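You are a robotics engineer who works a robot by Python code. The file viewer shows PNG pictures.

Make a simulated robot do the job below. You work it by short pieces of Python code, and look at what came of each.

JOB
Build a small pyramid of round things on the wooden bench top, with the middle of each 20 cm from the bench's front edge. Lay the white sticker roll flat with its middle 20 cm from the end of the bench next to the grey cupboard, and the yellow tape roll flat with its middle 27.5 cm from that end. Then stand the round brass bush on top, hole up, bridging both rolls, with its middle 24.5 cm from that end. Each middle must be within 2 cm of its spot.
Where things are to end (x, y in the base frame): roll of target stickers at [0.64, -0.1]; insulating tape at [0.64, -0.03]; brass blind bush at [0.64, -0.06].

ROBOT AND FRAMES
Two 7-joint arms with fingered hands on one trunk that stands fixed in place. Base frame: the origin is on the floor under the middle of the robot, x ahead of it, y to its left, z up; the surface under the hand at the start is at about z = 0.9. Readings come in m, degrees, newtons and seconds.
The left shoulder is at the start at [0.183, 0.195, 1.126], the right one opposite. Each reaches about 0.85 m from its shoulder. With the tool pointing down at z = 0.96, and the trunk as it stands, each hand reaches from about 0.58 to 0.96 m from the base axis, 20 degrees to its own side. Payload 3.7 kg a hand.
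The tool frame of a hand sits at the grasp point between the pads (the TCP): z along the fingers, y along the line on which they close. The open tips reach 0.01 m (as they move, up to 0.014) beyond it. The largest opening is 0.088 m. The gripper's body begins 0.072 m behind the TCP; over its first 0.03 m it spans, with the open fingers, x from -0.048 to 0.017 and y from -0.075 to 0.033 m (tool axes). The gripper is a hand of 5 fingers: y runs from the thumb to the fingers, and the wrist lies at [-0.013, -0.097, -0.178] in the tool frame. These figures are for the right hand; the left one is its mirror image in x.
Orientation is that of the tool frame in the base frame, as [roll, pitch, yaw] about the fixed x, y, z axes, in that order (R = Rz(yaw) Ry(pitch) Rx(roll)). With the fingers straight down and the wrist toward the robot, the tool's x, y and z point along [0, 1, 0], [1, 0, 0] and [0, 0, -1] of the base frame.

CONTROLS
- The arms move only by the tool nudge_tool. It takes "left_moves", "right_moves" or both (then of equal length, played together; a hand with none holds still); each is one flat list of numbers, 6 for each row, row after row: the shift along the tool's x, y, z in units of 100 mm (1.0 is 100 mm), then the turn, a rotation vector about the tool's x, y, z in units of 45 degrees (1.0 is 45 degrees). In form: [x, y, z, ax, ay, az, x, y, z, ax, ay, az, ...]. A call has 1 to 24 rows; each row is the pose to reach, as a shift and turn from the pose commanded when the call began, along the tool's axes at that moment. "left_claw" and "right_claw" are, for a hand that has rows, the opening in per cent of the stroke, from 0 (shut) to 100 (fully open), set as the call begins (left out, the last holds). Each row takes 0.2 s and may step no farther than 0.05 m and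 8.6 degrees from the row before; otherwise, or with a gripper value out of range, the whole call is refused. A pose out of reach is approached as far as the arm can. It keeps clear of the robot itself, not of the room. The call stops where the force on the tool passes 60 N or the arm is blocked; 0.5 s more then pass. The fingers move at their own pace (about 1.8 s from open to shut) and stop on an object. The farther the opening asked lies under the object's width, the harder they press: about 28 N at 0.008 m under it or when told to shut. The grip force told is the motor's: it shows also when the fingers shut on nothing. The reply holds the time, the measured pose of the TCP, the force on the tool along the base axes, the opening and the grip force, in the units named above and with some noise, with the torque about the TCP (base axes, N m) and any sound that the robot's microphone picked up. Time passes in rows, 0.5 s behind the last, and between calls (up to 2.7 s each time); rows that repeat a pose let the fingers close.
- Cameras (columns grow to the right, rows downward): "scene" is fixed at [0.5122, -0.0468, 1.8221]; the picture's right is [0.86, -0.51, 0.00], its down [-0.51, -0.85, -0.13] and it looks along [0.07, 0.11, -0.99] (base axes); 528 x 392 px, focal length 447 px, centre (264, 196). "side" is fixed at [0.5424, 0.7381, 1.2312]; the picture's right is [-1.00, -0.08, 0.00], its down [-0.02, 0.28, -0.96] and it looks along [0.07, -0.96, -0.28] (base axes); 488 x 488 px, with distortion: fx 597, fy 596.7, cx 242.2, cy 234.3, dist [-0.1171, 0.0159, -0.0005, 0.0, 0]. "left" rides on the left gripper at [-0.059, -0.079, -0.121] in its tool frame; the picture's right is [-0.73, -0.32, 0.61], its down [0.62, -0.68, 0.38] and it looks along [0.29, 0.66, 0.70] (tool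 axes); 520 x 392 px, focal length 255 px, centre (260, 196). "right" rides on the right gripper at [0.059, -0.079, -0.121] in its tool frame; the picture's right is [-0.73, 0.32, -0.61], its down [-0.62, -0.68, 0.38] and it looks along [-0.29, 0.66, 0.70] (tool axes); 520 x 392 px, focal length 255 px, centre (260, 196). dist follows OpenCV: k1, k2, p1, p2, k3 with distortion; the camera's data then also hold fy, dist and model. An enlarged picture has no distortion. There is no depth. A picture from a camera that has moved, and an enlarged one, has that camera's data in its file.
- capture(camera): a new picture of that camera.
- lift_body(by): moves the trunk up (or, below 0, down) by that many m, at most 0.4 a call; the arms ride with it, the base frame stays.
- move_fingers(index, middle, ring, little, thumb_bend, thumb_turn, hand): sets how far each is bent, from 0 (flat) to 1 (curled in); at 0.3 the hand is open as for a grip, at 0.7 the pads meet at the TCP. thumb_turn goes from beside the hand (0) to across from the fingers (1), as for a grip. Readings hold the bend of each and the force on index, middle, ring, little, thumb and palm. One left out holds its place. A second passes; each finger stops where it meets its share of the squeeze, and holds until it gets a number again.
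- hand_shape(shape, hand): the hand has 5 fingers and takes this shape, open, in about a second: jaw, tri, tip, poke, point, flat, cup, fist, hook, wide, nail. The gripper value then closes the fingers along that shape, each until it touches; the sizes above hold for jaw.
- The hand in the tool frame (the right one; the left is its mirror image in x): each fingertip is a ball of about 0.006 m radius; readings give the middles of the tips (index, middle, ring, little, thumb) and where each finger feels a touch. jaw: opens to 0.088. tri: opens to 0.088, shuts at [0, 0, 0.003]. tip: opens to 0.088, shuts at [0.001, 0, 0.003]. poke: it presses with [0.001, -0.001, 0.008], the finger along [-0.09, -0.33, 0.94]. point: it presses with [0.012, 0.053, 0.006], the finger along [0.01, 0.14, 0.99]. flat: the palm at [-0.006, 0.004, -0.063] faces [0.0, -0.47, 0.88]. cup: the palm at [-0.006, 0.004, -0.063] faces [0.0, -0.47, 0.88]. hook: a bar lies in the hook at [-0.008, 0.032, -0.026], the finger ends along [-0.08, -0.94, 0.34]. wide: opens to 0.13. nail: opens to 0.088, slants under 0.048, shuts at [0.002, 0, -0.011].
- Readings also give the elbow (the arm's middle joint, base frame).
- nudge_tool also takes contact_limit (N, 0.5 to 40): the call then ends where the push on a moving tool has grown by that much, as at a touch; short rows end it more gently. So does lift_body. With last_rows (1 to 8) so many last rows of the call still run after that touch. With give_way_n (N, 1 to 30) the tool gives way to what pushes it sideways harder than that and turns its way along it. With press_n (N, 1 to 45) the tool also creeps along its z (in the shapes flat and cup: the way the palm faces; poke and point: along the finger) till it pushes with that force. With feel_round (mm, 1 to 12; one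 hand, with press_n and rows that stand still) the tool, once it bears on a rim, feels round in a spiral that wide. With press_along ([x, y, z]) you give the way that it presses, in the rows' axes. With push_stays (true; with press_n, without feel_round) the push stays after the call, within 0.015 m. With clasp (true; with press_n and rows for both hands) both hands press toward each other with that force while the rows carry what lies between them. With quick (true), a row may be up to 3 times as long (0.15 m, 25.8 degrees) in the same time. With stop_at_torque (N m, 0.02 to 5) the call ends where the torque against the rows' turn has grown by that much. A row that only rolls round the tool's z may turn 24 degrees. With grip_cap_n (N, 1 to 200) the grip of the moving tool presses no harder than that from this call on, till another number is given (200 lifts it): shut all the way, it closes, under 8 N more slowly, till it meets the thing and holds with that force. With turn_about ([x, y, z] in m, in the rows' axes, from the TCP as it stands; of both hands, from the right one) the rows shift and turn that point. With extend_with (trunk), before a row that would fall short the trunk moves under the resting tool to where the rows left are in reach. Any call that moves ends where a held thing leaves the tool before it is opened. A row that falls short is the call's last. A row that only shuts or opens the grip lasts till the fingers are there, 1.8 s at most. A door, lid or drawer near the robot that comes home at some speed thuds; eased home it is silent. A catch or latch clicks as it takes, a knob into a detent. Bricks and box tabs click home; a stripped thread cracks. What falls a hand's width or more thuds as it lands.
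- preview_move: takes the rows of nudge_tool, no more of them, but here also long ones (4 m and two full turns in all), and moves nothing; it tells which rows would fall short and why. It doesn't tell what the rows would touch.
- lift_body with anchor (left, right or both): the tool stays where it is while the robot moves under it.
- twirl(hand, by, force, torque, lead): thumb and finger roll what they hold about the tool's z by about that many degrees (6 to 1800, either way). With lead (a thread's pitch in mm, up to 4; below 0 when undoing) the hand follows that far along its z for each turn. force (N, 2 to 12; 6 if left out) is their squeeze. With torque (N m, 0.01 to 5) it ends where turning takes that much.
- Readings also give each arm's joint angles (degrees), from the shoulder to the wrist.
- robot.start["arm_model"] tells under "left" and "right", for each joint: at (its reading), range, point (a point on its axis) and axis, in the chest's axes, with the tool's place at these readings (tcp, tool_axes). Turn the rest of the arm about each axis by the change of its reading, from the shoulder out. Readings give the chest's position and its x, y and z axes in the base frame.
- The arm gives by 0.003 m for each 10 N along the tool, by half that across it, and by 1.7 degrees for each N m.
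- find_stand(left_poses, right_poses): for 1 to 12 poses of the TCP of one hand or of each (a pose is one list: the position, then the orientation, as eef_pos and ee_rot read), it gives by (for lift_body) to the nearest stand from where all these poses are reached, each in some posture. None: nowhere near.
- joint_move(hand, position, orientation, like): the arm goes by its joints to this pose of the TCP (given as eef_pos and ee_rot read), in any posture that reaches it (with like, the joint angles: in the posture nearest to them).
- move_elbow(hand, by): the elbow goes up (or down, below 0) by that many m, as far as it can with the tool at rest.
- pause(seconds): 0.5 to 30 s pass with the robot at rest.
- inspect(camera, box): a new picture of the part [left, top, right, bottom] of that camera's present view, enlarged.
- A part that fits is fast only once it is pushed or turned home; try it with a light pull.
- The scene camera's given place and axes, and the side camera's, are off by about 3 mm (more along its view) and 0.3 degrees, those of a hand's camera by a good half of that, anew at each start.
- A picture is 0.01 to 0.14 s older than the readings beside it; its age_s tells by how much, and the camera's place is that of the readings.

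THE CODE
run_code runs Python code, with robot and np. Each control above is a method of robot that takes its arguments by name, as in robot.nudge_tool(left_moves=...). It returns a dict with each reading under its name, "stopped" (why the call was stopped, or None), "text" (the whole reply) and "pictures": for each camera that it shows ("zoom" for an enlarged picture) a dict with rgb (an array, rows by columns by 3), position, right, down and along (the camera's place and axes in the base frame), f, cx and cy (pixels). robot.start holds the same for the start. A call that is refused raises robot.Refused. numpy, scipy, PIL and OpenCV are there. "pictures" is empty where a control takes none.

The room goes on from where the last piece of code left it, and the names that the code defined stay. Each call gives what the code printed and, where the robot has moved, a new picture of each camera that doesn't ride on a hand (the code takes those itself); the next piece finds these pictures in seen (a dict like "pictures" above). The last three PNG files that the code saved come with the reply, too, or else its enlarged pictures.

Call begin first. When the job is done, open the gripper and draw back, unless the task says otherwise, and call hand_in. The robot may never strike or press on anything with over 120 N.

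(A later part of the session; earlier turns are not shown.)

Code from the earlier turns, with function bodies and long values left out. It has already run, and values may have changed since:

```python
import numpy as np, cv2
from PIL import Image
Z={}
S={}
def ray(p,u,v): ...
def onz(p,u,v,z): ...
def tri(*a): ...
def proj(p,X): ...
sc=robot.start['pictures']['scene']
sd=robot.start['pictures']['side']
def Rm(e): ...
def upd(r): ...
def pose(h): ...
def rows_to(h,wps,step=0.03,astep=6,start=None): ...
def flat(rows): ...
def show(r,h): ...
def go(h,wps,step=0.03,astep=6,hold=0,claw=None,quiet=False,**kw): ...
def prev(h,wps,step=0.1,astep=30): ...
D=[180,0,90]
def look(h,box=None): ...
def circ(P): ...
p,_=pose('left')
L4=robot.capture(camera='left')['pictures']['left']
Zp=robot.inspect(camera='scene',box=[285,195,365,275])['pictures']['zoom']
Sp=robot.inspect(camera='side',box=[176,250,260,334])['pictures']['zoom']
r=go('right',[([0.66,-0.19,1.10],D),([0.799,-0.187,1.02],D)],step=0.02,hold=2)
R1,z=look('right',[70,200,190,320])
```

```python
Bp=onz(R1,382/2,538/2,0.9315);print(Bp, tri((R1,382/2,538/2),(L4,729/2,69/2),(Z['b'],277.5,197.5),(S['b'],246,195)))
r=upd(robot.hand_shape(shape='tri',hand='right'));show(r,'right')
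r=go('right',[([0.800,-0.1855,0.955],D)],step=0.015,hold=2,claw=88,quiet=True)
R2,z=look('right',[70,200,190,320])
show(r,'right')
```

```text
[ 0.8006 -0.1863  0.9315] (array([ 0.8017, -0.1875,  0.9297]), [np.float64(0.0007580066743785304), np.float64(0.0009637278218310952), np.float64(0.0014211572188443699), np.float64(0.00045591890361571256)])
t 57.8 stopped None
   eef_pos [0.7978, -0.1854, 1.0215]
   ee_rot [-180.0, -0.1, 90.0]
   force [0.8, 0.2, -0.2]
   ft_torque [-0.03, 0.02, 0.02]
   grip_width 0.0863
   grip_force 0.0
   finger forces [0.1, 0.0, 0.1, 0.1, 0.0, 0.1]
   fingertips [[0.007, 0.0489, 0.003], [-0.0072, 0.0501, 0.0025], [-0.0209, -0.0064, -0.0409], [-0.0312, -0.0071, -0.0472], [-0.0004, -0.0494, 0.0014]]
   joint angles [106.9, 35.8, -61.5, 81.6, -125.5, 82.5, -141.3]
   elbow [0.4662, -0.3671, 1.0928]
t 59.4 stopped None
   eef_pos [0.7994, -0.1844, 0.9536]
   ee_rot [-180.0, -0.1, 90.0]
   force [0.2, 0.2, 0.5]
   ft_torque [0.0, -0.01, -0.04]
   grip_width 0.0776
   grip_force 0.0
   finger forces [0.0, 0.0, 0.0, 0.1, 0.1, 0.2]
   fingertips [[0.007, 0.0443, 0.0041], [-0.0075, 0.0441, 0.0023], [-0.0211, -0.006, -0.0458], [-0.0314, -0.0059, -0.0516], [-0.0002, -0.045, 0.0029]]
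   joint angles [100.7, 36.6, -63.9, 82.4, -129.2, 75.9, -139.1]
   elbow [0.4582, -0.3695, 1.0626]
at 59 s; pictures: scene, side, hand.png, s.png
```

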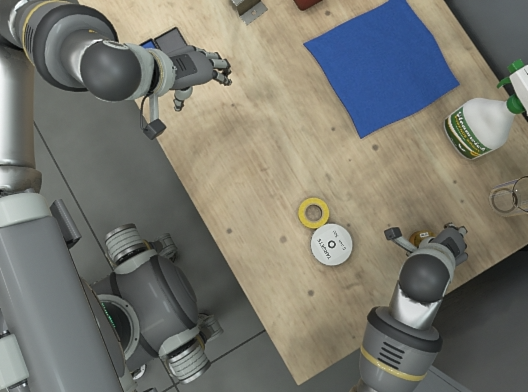

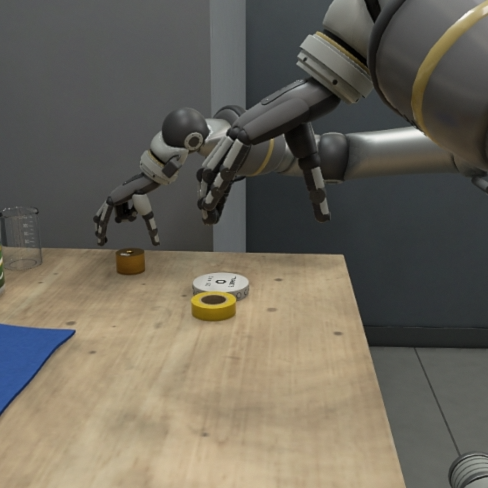

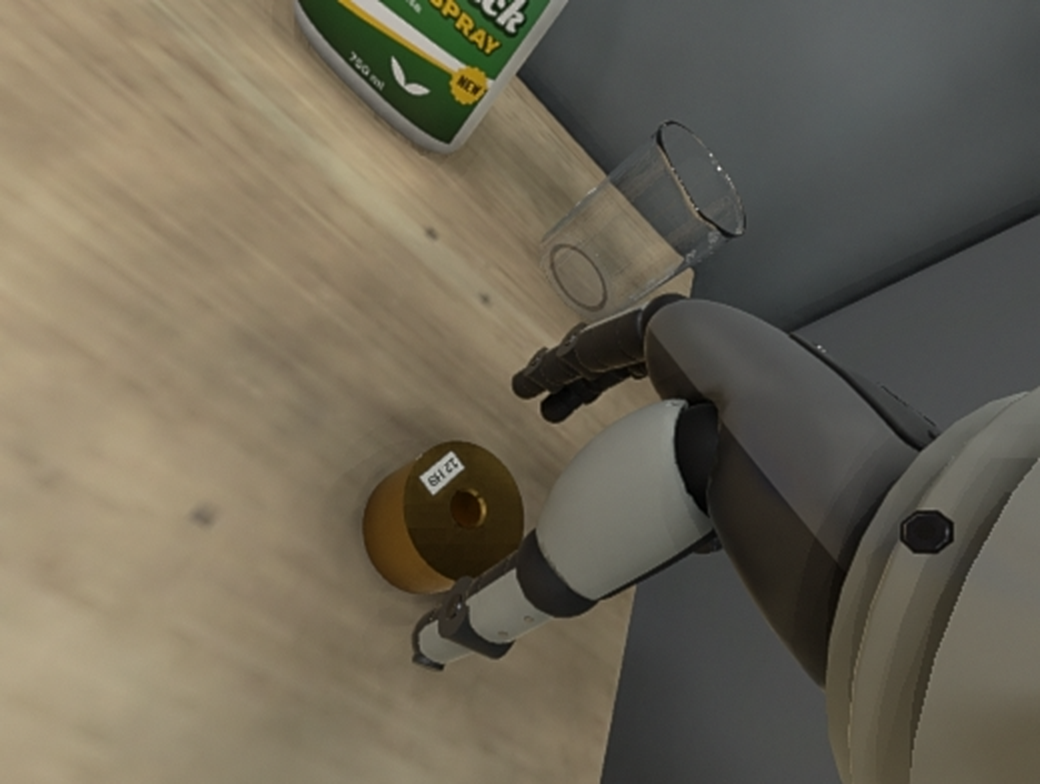

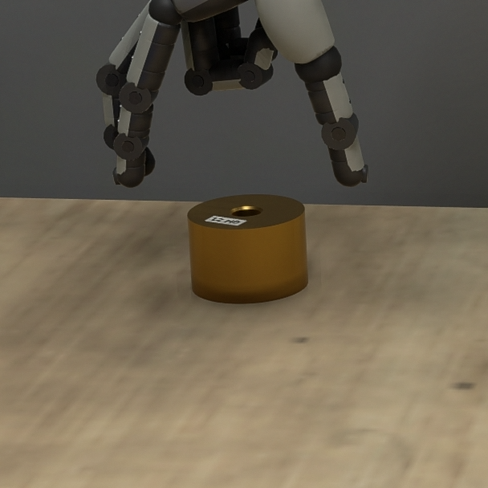

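```python
Bp=onz(R2,468/2,509/2,0.9315);print(Bp)
r=go('right',[([0.8008,Bp[1],0.9215],D)],step=0.004,hold=1,contact_limit=4)
r=upd(robot.nudge_tool(right_moves=[0.0]*6*9,right_claw=25,grip_cap_n=24));show(r,'right')
print(r.get('right_touch'))
R3,z=look('right',[80,210,180,310])
```

```text
[ 0.8003 -0.1867  0.9315]
t 61.7 stopped None
   eef_pos [0.8005, -0.1885, 0.9223]
   ee_rot [-180.0, -0.1, 90.0]
   force [0.3, -0.6, 1.2]
   ft_torque [-0.01, 0.02, 0.01]
   grip_width 0.0776
   grip_force 0.1
   finger forces [0.0, 0.1, 0.0, 0.0, 0.0, 0.0]
   fingertips [[0.007, 0.0443, 0.0041], [-0.0075, 0.0441, 0.0023], [-0.0211, -0.006, -0.0458], [-0.0314, -0.0059, -0.0516], [-0.0002, -0.045, 0.0029]]
   joint angles [98.0, 37.0, -64.8, 81.8, -130.7, 72.6, -138.7]
   elbow [0.4523, -0.3739, 1.0484]
t 64.7 stopped None
   eef_pos [0.8005, -0.1886, 0.9225]
   ee_rot [-180.0, -0.1, 90.0]
   force [-0.4, -1.2, 0.6]
   ft_torque [0.01, 0.01, 0.0]
   grip_width 0.0329
   grip_force 24.4
   finger forces [12.5, 11.6, 0.0, 0.0, 23.4, 0.1]
   fingertips [[0.0086, 0.0251, 0.0048], [-0.0069, 0.0231, 0.0036], [-0.0205, -0.0045, -0.0552], [-0.0318, -0.0054, -0.0589], [0.0001, -0.0275, 0.0031]]
   joint angles [98.0, 37.0, -64.8, 81.8, -130.7, 72.6, -138.7]
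   elbow [0.4523, -0.3739, 1.0484]
[[0.0085, 0.0222, 0.0041], [-0.0049, 0.0196, 0.0041], None, None, [0.0009, -0.0247, 0.0034]]
at 65 s; pictures: scene, side, hand.png, s.png
```

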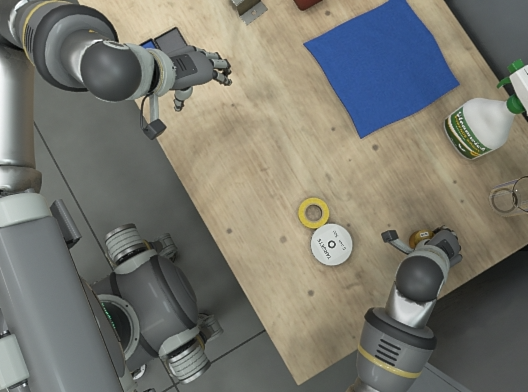

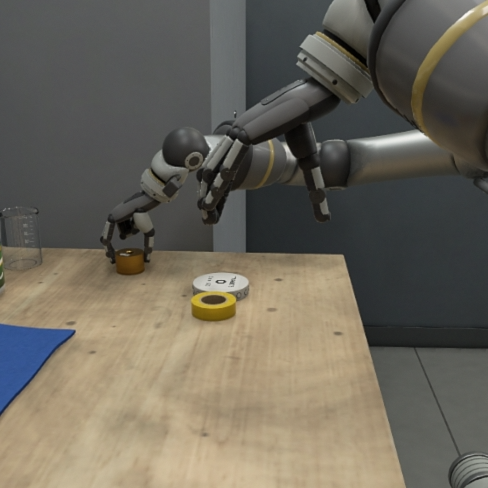

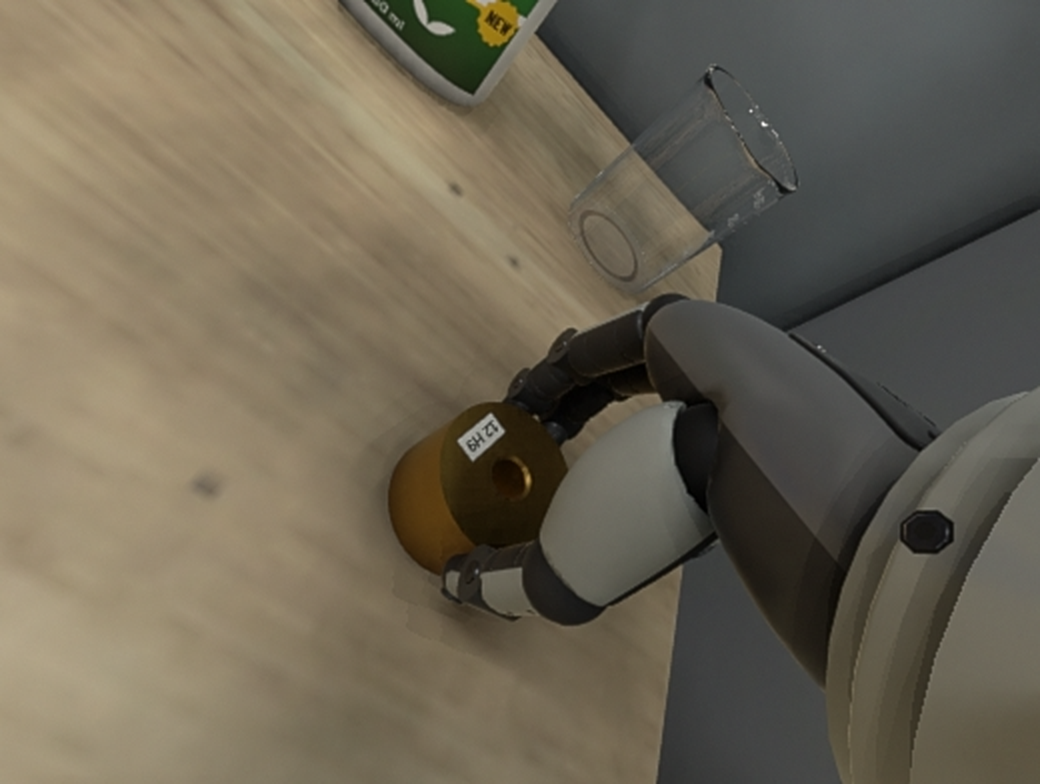

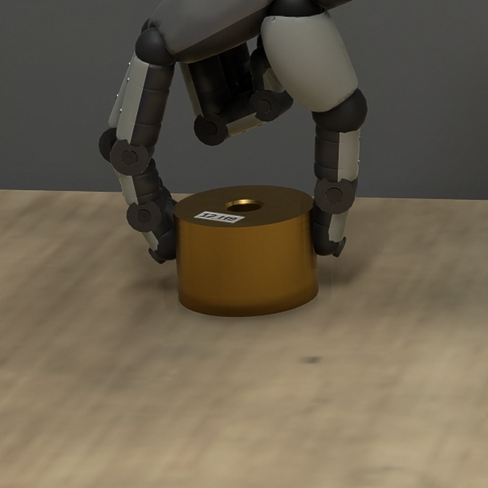

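```python
print(onz(R3,511/2,478/2,0.9315))
r=go('right',[([0.8005,-0.1886,0.94],D)],step=0.003,hold=3)
print(r.get('right_touch'))
R4,z=look('right',[80,200,180,300])
```

```text
[ 0.8014 -0.186   0.9315]
t 66.6 stopped None
   eef_pos [0.8021, -0.189, 0.9393]
   ee_rot [179.8, 0.3, 89.9]
   force [-0.3, 0.3, -5.2]
   ft_torque [-0.03, -0.06, 0.02]
   grip_width 0.0322
   grip_force 24.5
   finger forces [12.4, 9.9, 0.0, 0.0, 22.0, 0.0]
   fingertips [[0.0084, 0.0256, 0.0043], [-0.0073, 0.0217, 0.0023], [-0.0211, -0.0039, -0.0553], [-0.0318, -0.0054, -0.0589], [0.0013, -0.0285, 0.0025]]
   joint angles [99.7, 37.0, -64.5, 82.1, -130.0, 74.1, -139.1]
   elbow [0.458, -0.3741, 1.0576]
[[0.008, 0.0223, 0.0041], [-0.0055, 0.02, 0.0039], None, None, [0.0022, -0.0247, 0.0033]]
at 67 s; pictures: scene, side, hand.png, s.png
```

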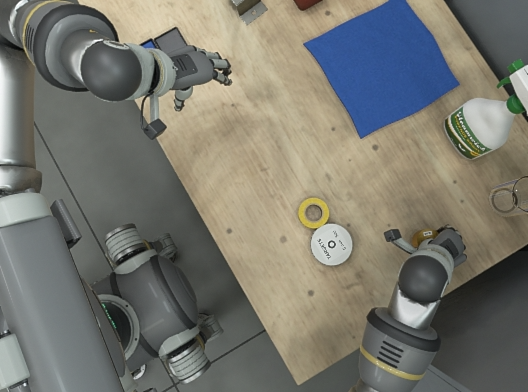

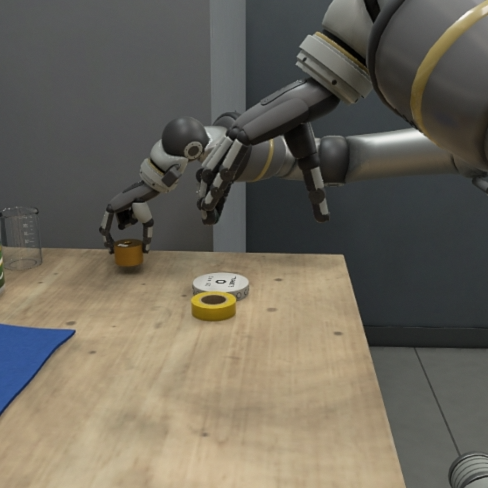

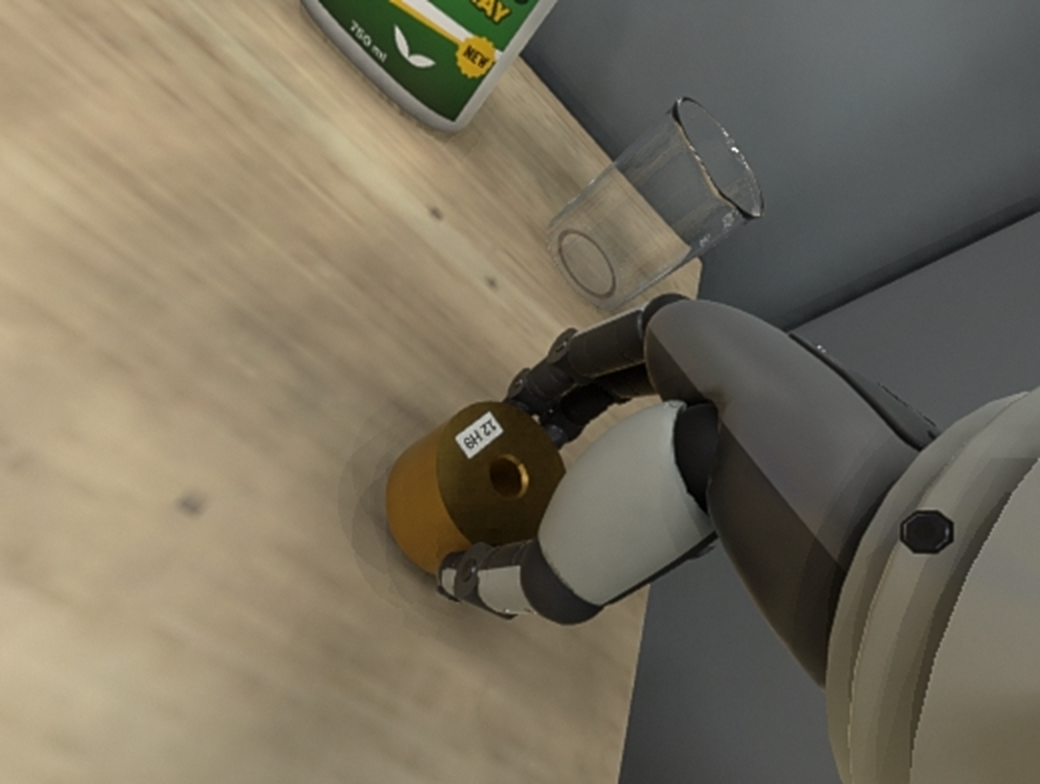

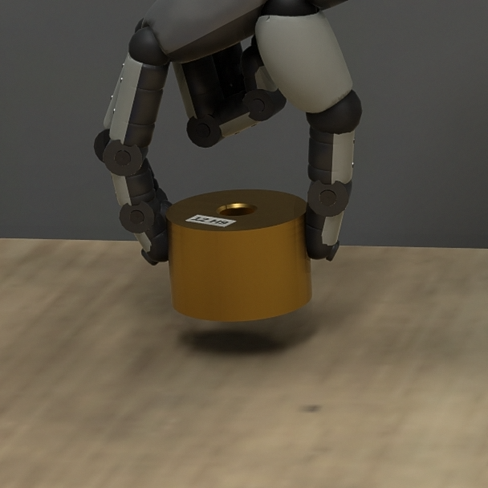

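```python
r=go('right',[([0.801,-0.188,0.965],D),([0.639,-0.0625,0.965],D),([0.639,-0.0625,0.949],D)],step=0.013,hold=2)
print(r.get('right_touch'))
R5,z=look('right',[166,226,270,330]);S5=z
```

```text
t 71.1 stopped None
   eef_pos [0.6388, -0.0623, 0.9473]
   ee_rot [-179.7, 0.1, 90.0]
   force [0.4, -0.2, -4.1]
   ft_torque [0.01, -0.02, 0.0]
   grip_width 0.0327
   grip_force 24.0
   finger forces [13.7, 13.2, 0.1, 0.0, 22.8, 0.0]
   fingertips [[0.0072, 0.0251, 0.0029], [-0.0073, 0.0217, 0.0023], [-0.0211, -0.0039, -0.0553], [-0.0318, -0.0054, -0.0589], [0.0005, -0.0279, 0.0022]]
   joint angles [97.0, 34.2, -67.5, 118.3, -135.7, 97.7, -108.7]
   elbow [0.4617, -0.3584, 1.0389]
[[0.0058, 0.021, 0.0034], [-0.006, 0.0194, 0.005], None, None, [0.0004, -0.0253, 0.0036]]
at 71 s; pictures: scene, side, hand.png, s.png
```

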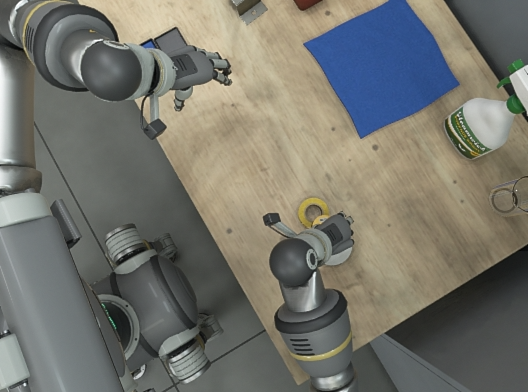

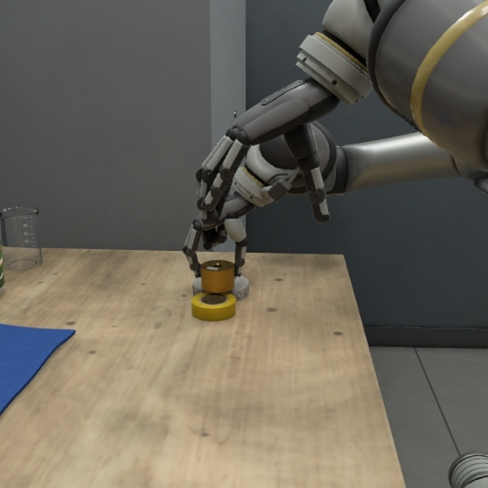

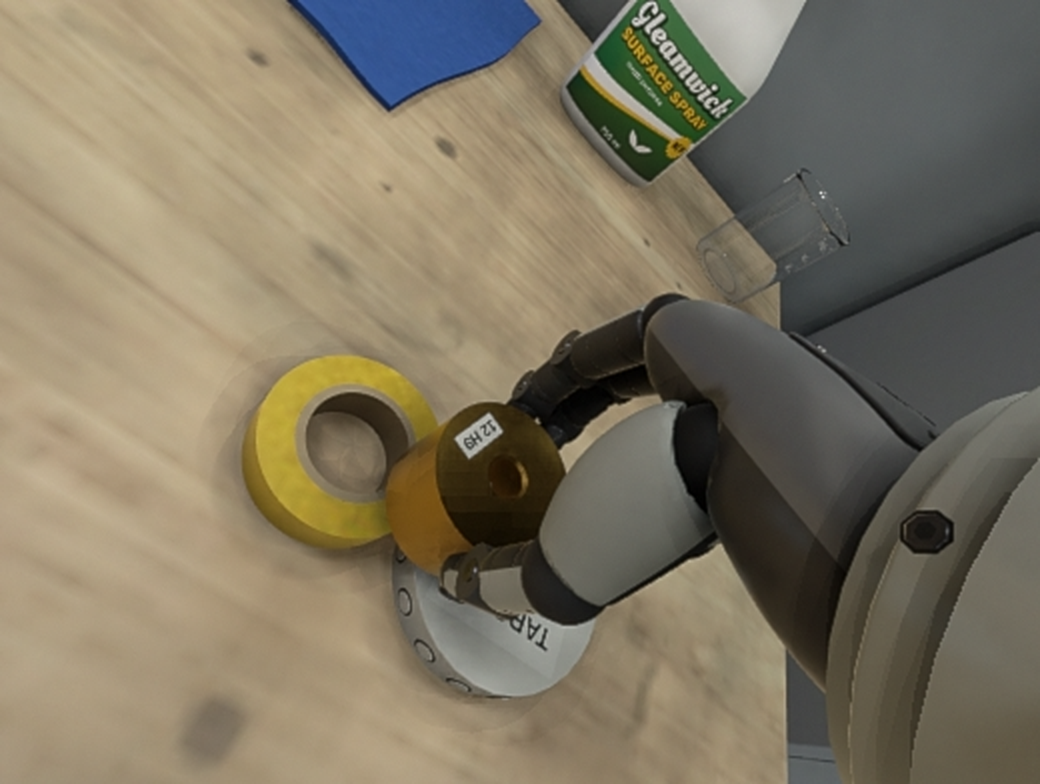

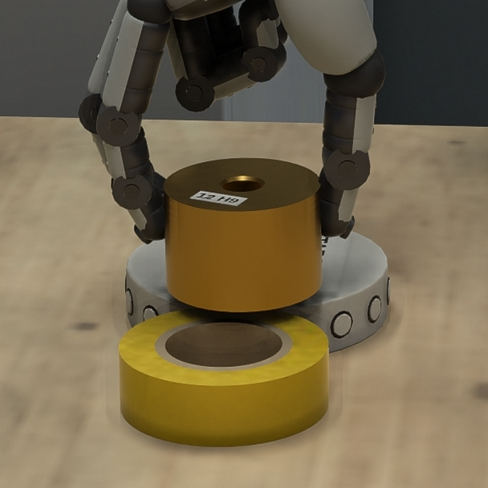

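```python
print('bush',onz(R5,507/2,476/2,0.9563),tri((R5,507/2,476/2),(S5,242.5,183.5)))
print('yellow',circ([onz(R5,u/2,v/2,0.918) for u,v in [(335,355),(280,378),(256,430),(270,485),(310,525),(350,538),(400,375),(435,420)]]),tri((R5,355/2,444/2),(S5,223.5,345)))
```

```text
bush [ 0.6386 -0.0603  0.9563] (array([ 0.6397, -0.0611,  0.9543]), [np.float64(0.00026546841517359324), np.float64(0.00026546841517373327)])
yellow (array([ 0.6403, -0.0253]), np.float64(0.03032289895325998)) (array([ 0.6407, -0.0254,  0.9154]), [np.float64(0.0007896392536416514), np.float64(0.0007896392536415398)])
at 71 s; pictures: none, as the robot has not moved
```

```python
r=go('right',[([0.6395,-0.0623,0.935],D)],step=0.001,contact_limit=5)
r=upd(robot.pause(seconds=0.6));show(r,'right')
R6,z=look('right',[166,226,270,330])
```

```text
t 74.1 stopped stopped in row 12 (right hand): the force on the tool changed by as much as was asked; the commanded pose now lies on the row's line, as far along as the tool got
   eef_pos [0.6389, -0.0623, 0.9419]
   ee_rot [-179.9, 0.0, 90.0]
   force [-0.1, -0.9, -1.9]
   ft_torque [-0.01, -0.02, 0.0]
   grip_width 0.0325
   grip_force 24.2
   finger forces [13.6, 12.7, 0.0, 0.0, 23.4, 0.0]
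   fingertips [[0.0067, 0.0252, 0.0042], [-0.0073, 0.0217, 0.0023], [-0.0211, -0.0039, -0.0553], [-0.0318, -0.0054, -0.0589], [-0.0009, -0.0272, 0.0029]]
   joint angles [96.4, 34.4, -68.1, 118.2, -136.7, 96.8, -108.5]
   elbow [0.4576, -0.3605, 1.0388]
t 74.7 stopped None
   eef_pos [0.639, -0.0623, 0.9419]
   ee_rot [-179.9, 0.0, 90.0]
   force [0.2, -1.0, -1.9]
   ft_torque [0.02, 0.02, 0.02]
   grip_width 0.0325
   grip_force 24.0
   finger forces [13.6, 12.5, 0.0, 0.1, 23.3, 0.0]
   fingertips [[0.0067, 0.0252, 0.0042], [-0.0073, 0.0217, 0.0023], [-0.0211, -0.0039, -0.0553], [-0.0318, -0.0054, -0.0589], [-0.0009, -0.0272, 0.0029]]
   joint angles [96.4, 34.4, -68.1, 118.2, -136.6, 96.8, -108.5]
   elbow [0.4579, -0.3646, 1.0379]
at 75 s; pictures: scene, side, hand.png, s.png
```

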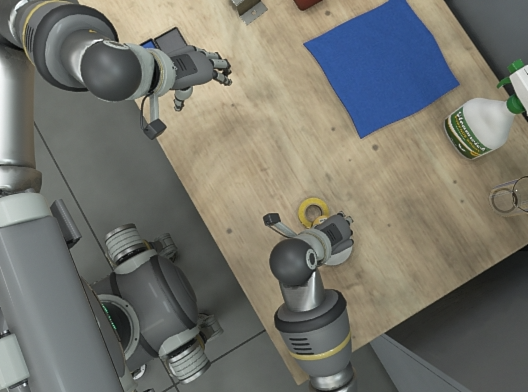

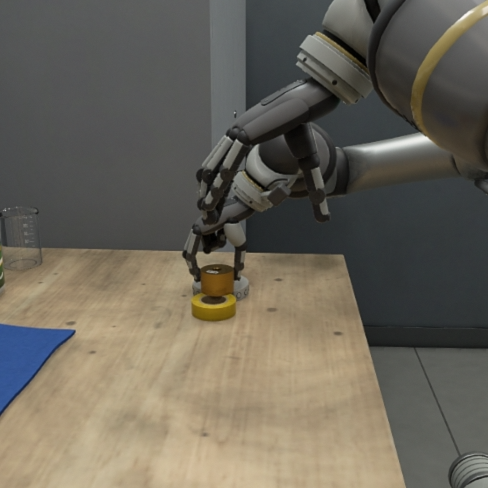

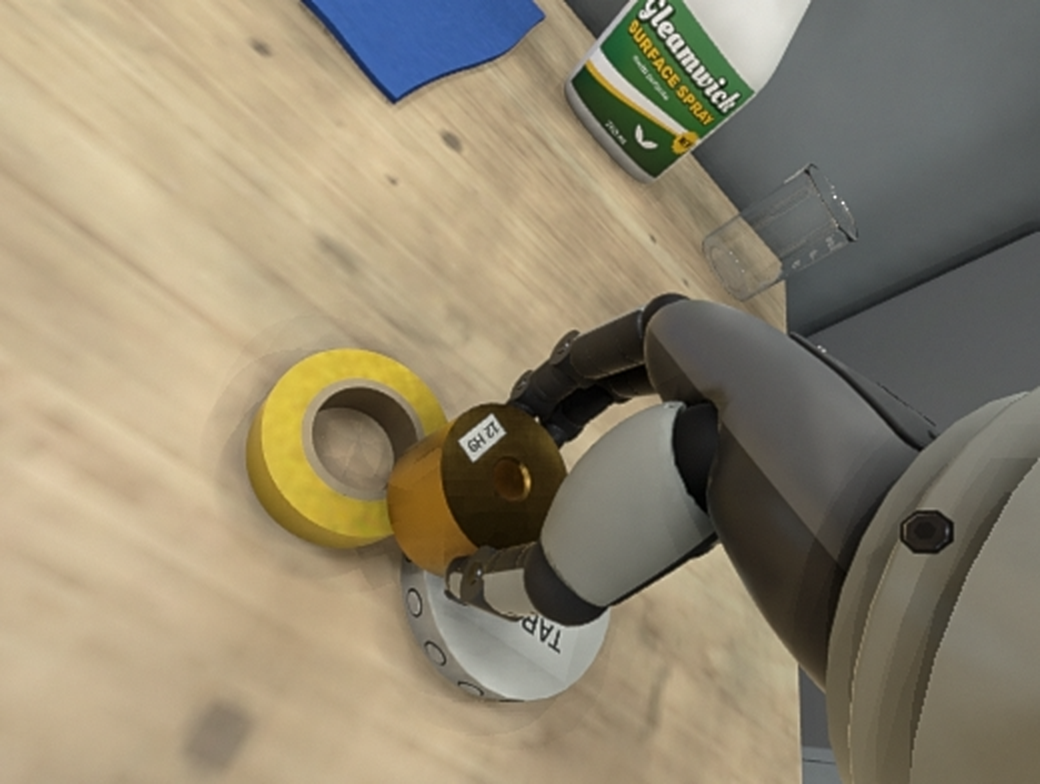

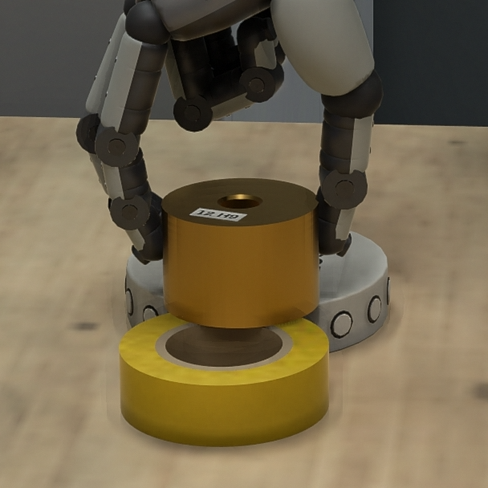

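```python
r=upd(robot.nudge_tool(right_moves=[0,0,0.005,0,0,0]+[0,0,0.01,0,0,0]*4));show(r,'right')
if r['right_force'][2]>-1.2:
    r=upd(robot.nudge_tool(right_moves=[0.0]*6*7,right_claw=80));show(r,'right')
R7,z=look('right',[166,226,270,330])
```

```text
t 75.8 stopped None
   eef_pos [0.6384, -0.0621, 0.9418]
   ee_rot [-179.9, 0.0, 90.0]
   force [-0.3, 0.2, 0.1]
   ft_torque [0.02, -0.02, 0.03]
   grip_width 0.0325
   grip_force 23.5
   finger forces [13.3, 10.5, 0.0, 0.0, 22.5, 0.0]
   fingertips [[0.0067, 0.0252, 0.0042], [-0.0076, 0.0219, 0.003], [-0.0211, -0.0039, -0.0553], [-0.0318, -0.0054, -0.0589], [0.0011, -0.0275, 0.0029]]
   joint angles [96.3, 34.4, -68.1, 118.3, -136.7, 96.8, -108.4]
   elbow [0.4579, -0.3576, 1.0368]
t 79.0 stopped None
   eef_pos [0.6385, -0.0622, 0.9419]
   ee_rot [-179.9, 0.0, 90.0]
   force [0.0, -0.2, 0.1]
   ft_torque [0.01, -0.03, -0.02]
   grip_width 0.0695
   grip_force 0.1
   finger forces [0.0, 0.0, 0.1, 0.0, 0.1, 0.0]
   fingertips [[0.0072, 0.0406, 0.0025], [-0.007, 0.0412, 0.0028], [-0.0213, -0.006, -0.0458], [-0.0308, -0.0067, -0.0521], [0.0008, -0.0423, 0.0018]]
   joint angles [96.4, 34.4, -68.1, 118.3, -136.7, 96.9, -108.4]
   elbow [0.461, -0.3589, 1.0365]
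at 79 s; pictures: scene, side, hand.png, s.png
```

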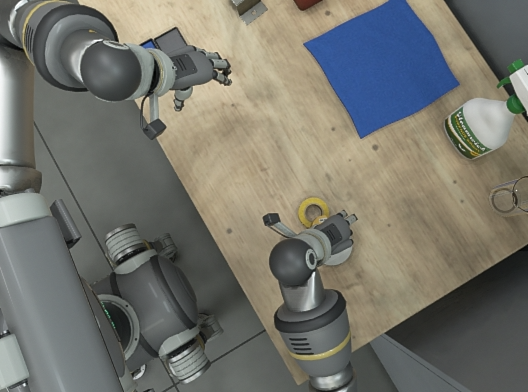

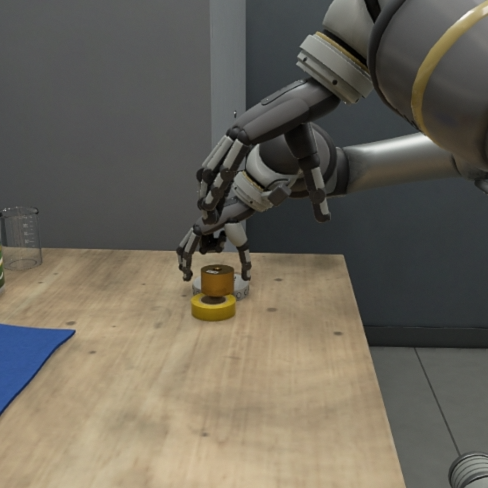

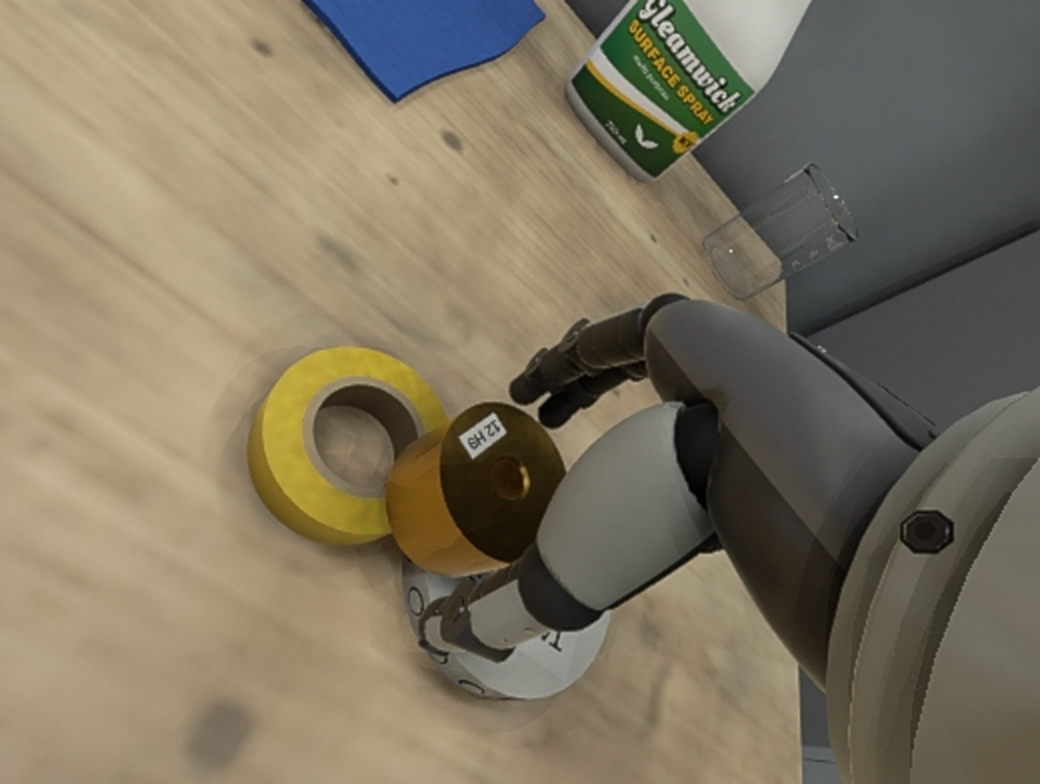

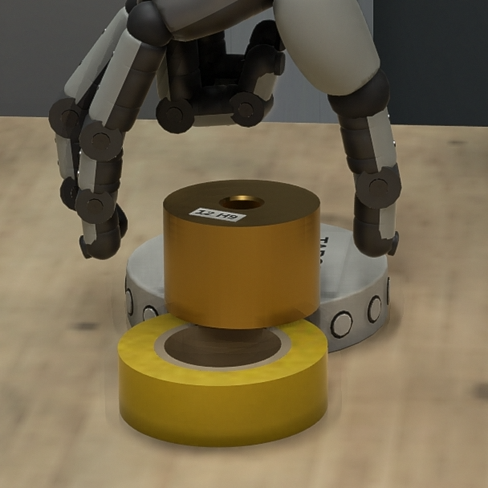

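```python
p,_=pose('right')
r=go('right',[([p[0],p[1],1.02],D)],step=0.012,quiet=True)
r=go('right',[([0.555,-0.20,1.12],D)],step=0.025,hold=1,claw=100)
r=upd(robot.pause(seconds=5))
Zp=robot.inspect(camera='scene',box=[285,195,365,275])['pictures']['zoom'];Image.fromarray(Zp['rgb']).save('zw.png')
Sp=robot.inspect(camera='side',box=[176,250,260,334])['pictures']['zoom'];Image.fromarray(Sp['rgb']).save('s.png')
R8=robot.capture(camera='right')['pictures']['right'];u,v=proj(R8,[0.64,-0.065,0.92]);print(u,v)
Rz=robot.inspect(camera='right',box=[int(max(0,u-55)),int(v-50),int(max(0,u-55))+110,int(v+50)])['pictures']['zoom'];Image.fromarray(Rz['rgb']).save('hand.png')
```

```text
t 83.3 stopped None
   eef_pos [0.5523, -0.198, 1.1204]
   ee_rot [179.5, -0.1, 90.1]
   force [0.3, 0.0, 0.5]
   ft_torque [0.0, 0.01, -0.02]
   grip_width 0.0834
   grip_force 0.1
   finger forces [0.0, 0.1, 0.0, 0.0, 0.0, 0.0]
   fingertips [[0.0071, 0.0499, 0.0021], [-0.0072, 0.0498, 0.0022], [-0.0213, -0.006, -0.0458], [-0.0308, -0.0067, -0.0521], [-0.0006, -0.0501, 0.0005]]
   joint angles [117.8, 59.4, -54.8, 130.8, -101.5, 103.5, -115.4]
   elbow [0.3745, -0.4683, 1.15]
98.87260090608856 167.84358666817752
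at 88 s; pictures: scene, side, zw.png, s.png, hand.png
```

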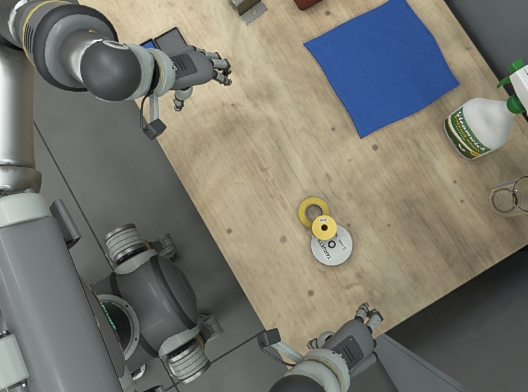

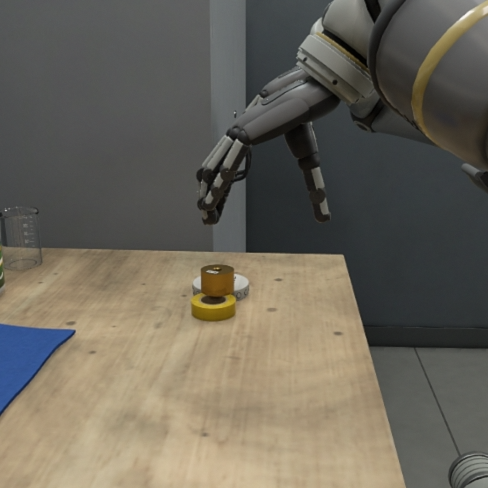

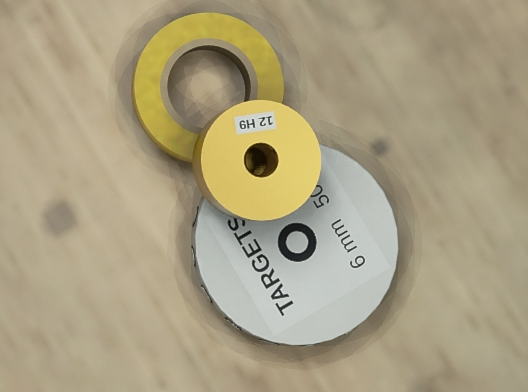

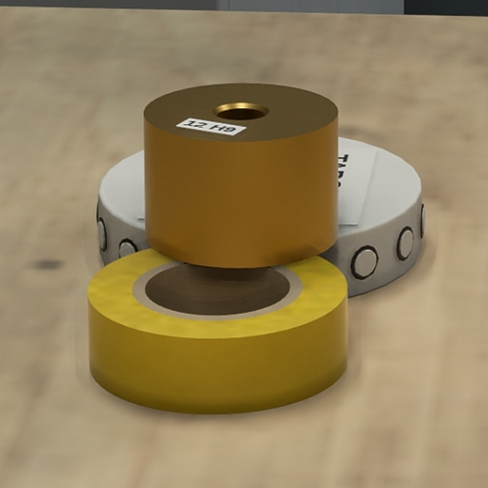

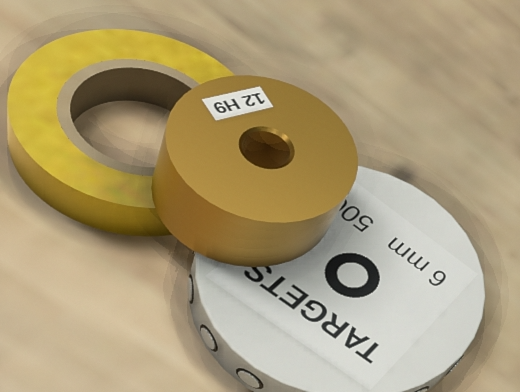

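```python
Bt=tri((Zp,261,160),(Sp,241,111.5),(Rz,266.5,147.5));Wt=tri((Zp,296.5,242),(Rz,352,275));Yt=tri((Zp,208.5,86.5),(Sp,217.5,286))
print(Bt,Wt,Yt,sep='\n')
# tilt from the top ellipse in the side view
o=Sp['position'];d=Bt[0]-o;el=np.degrees(np.arcsin(-d[2]/np.linalg.norm(d)));print('view elev',el,'seen',np.degrees(np.arcsin((141.5-83.5)/194)))
zb=Wt[0][2]-0.018
print('corner',onz(sc,298,384,zb),onz(sd,343,254,zb))
robot.pause(seconds=10)
Z2=robot.inspect(camera='side',box=[176,250,260,334])['pictures']['zoom'];Image.fromarray(Z2['rgb']).save('s.png')
g=lambda a:np.float32(cv2.cvtColor(a,cv2.COLOR_RGB2GRAY))[70:280,130:350]
print(cv2.phaseCorrelate(g(Sp['rgb']),g(Z2['rgb'])))
```

```text
(array([ 0.6401, -0.0611,  0.9477]), [np.float64(0.0009276608504319819), np.float64(0.00038480703120127873), np.float64(0.0007257994359856526)])
(array([ 0.6411, -0.0976,  0.9115]), [np.float64(0.00018765095563379552), np.float64(0.0001876509556337154)])
(array([ 0.6422, -0.0245,  0.9167]), [np.float64(0.000701127668302615), np.float64(0.0007011276683024612)])
view elev 19.39444702356029 seen 17.395693736664672
corner [ 0.441  -0.2986  0.8935] [ 0.4378 -0.3167  0.8935]
((0.5053122876673086, 0.005828981501551311), 1.0026918770746929)
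at 98 s; pictures: scene, side, s.png
```

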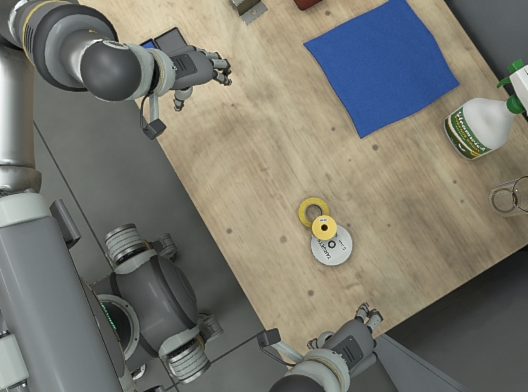

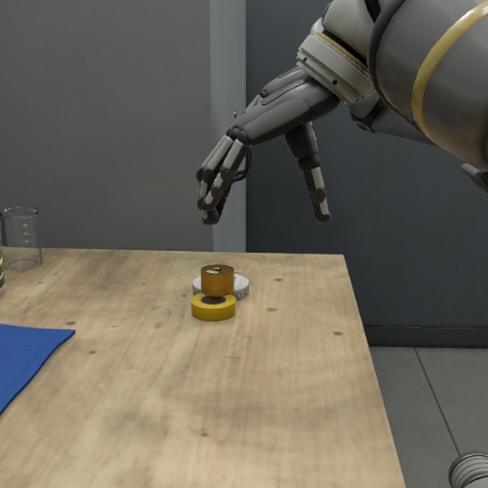

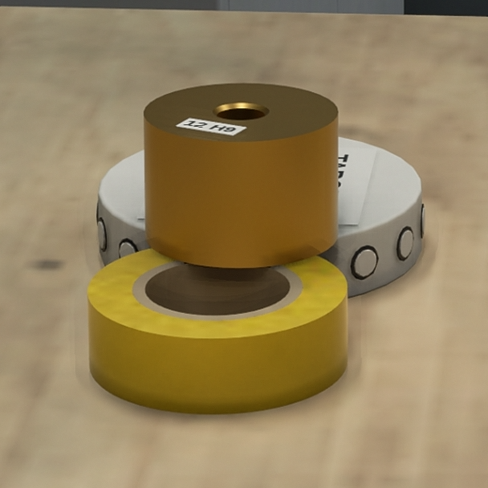

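Request:
hand_in()

```text
Handed in.
```

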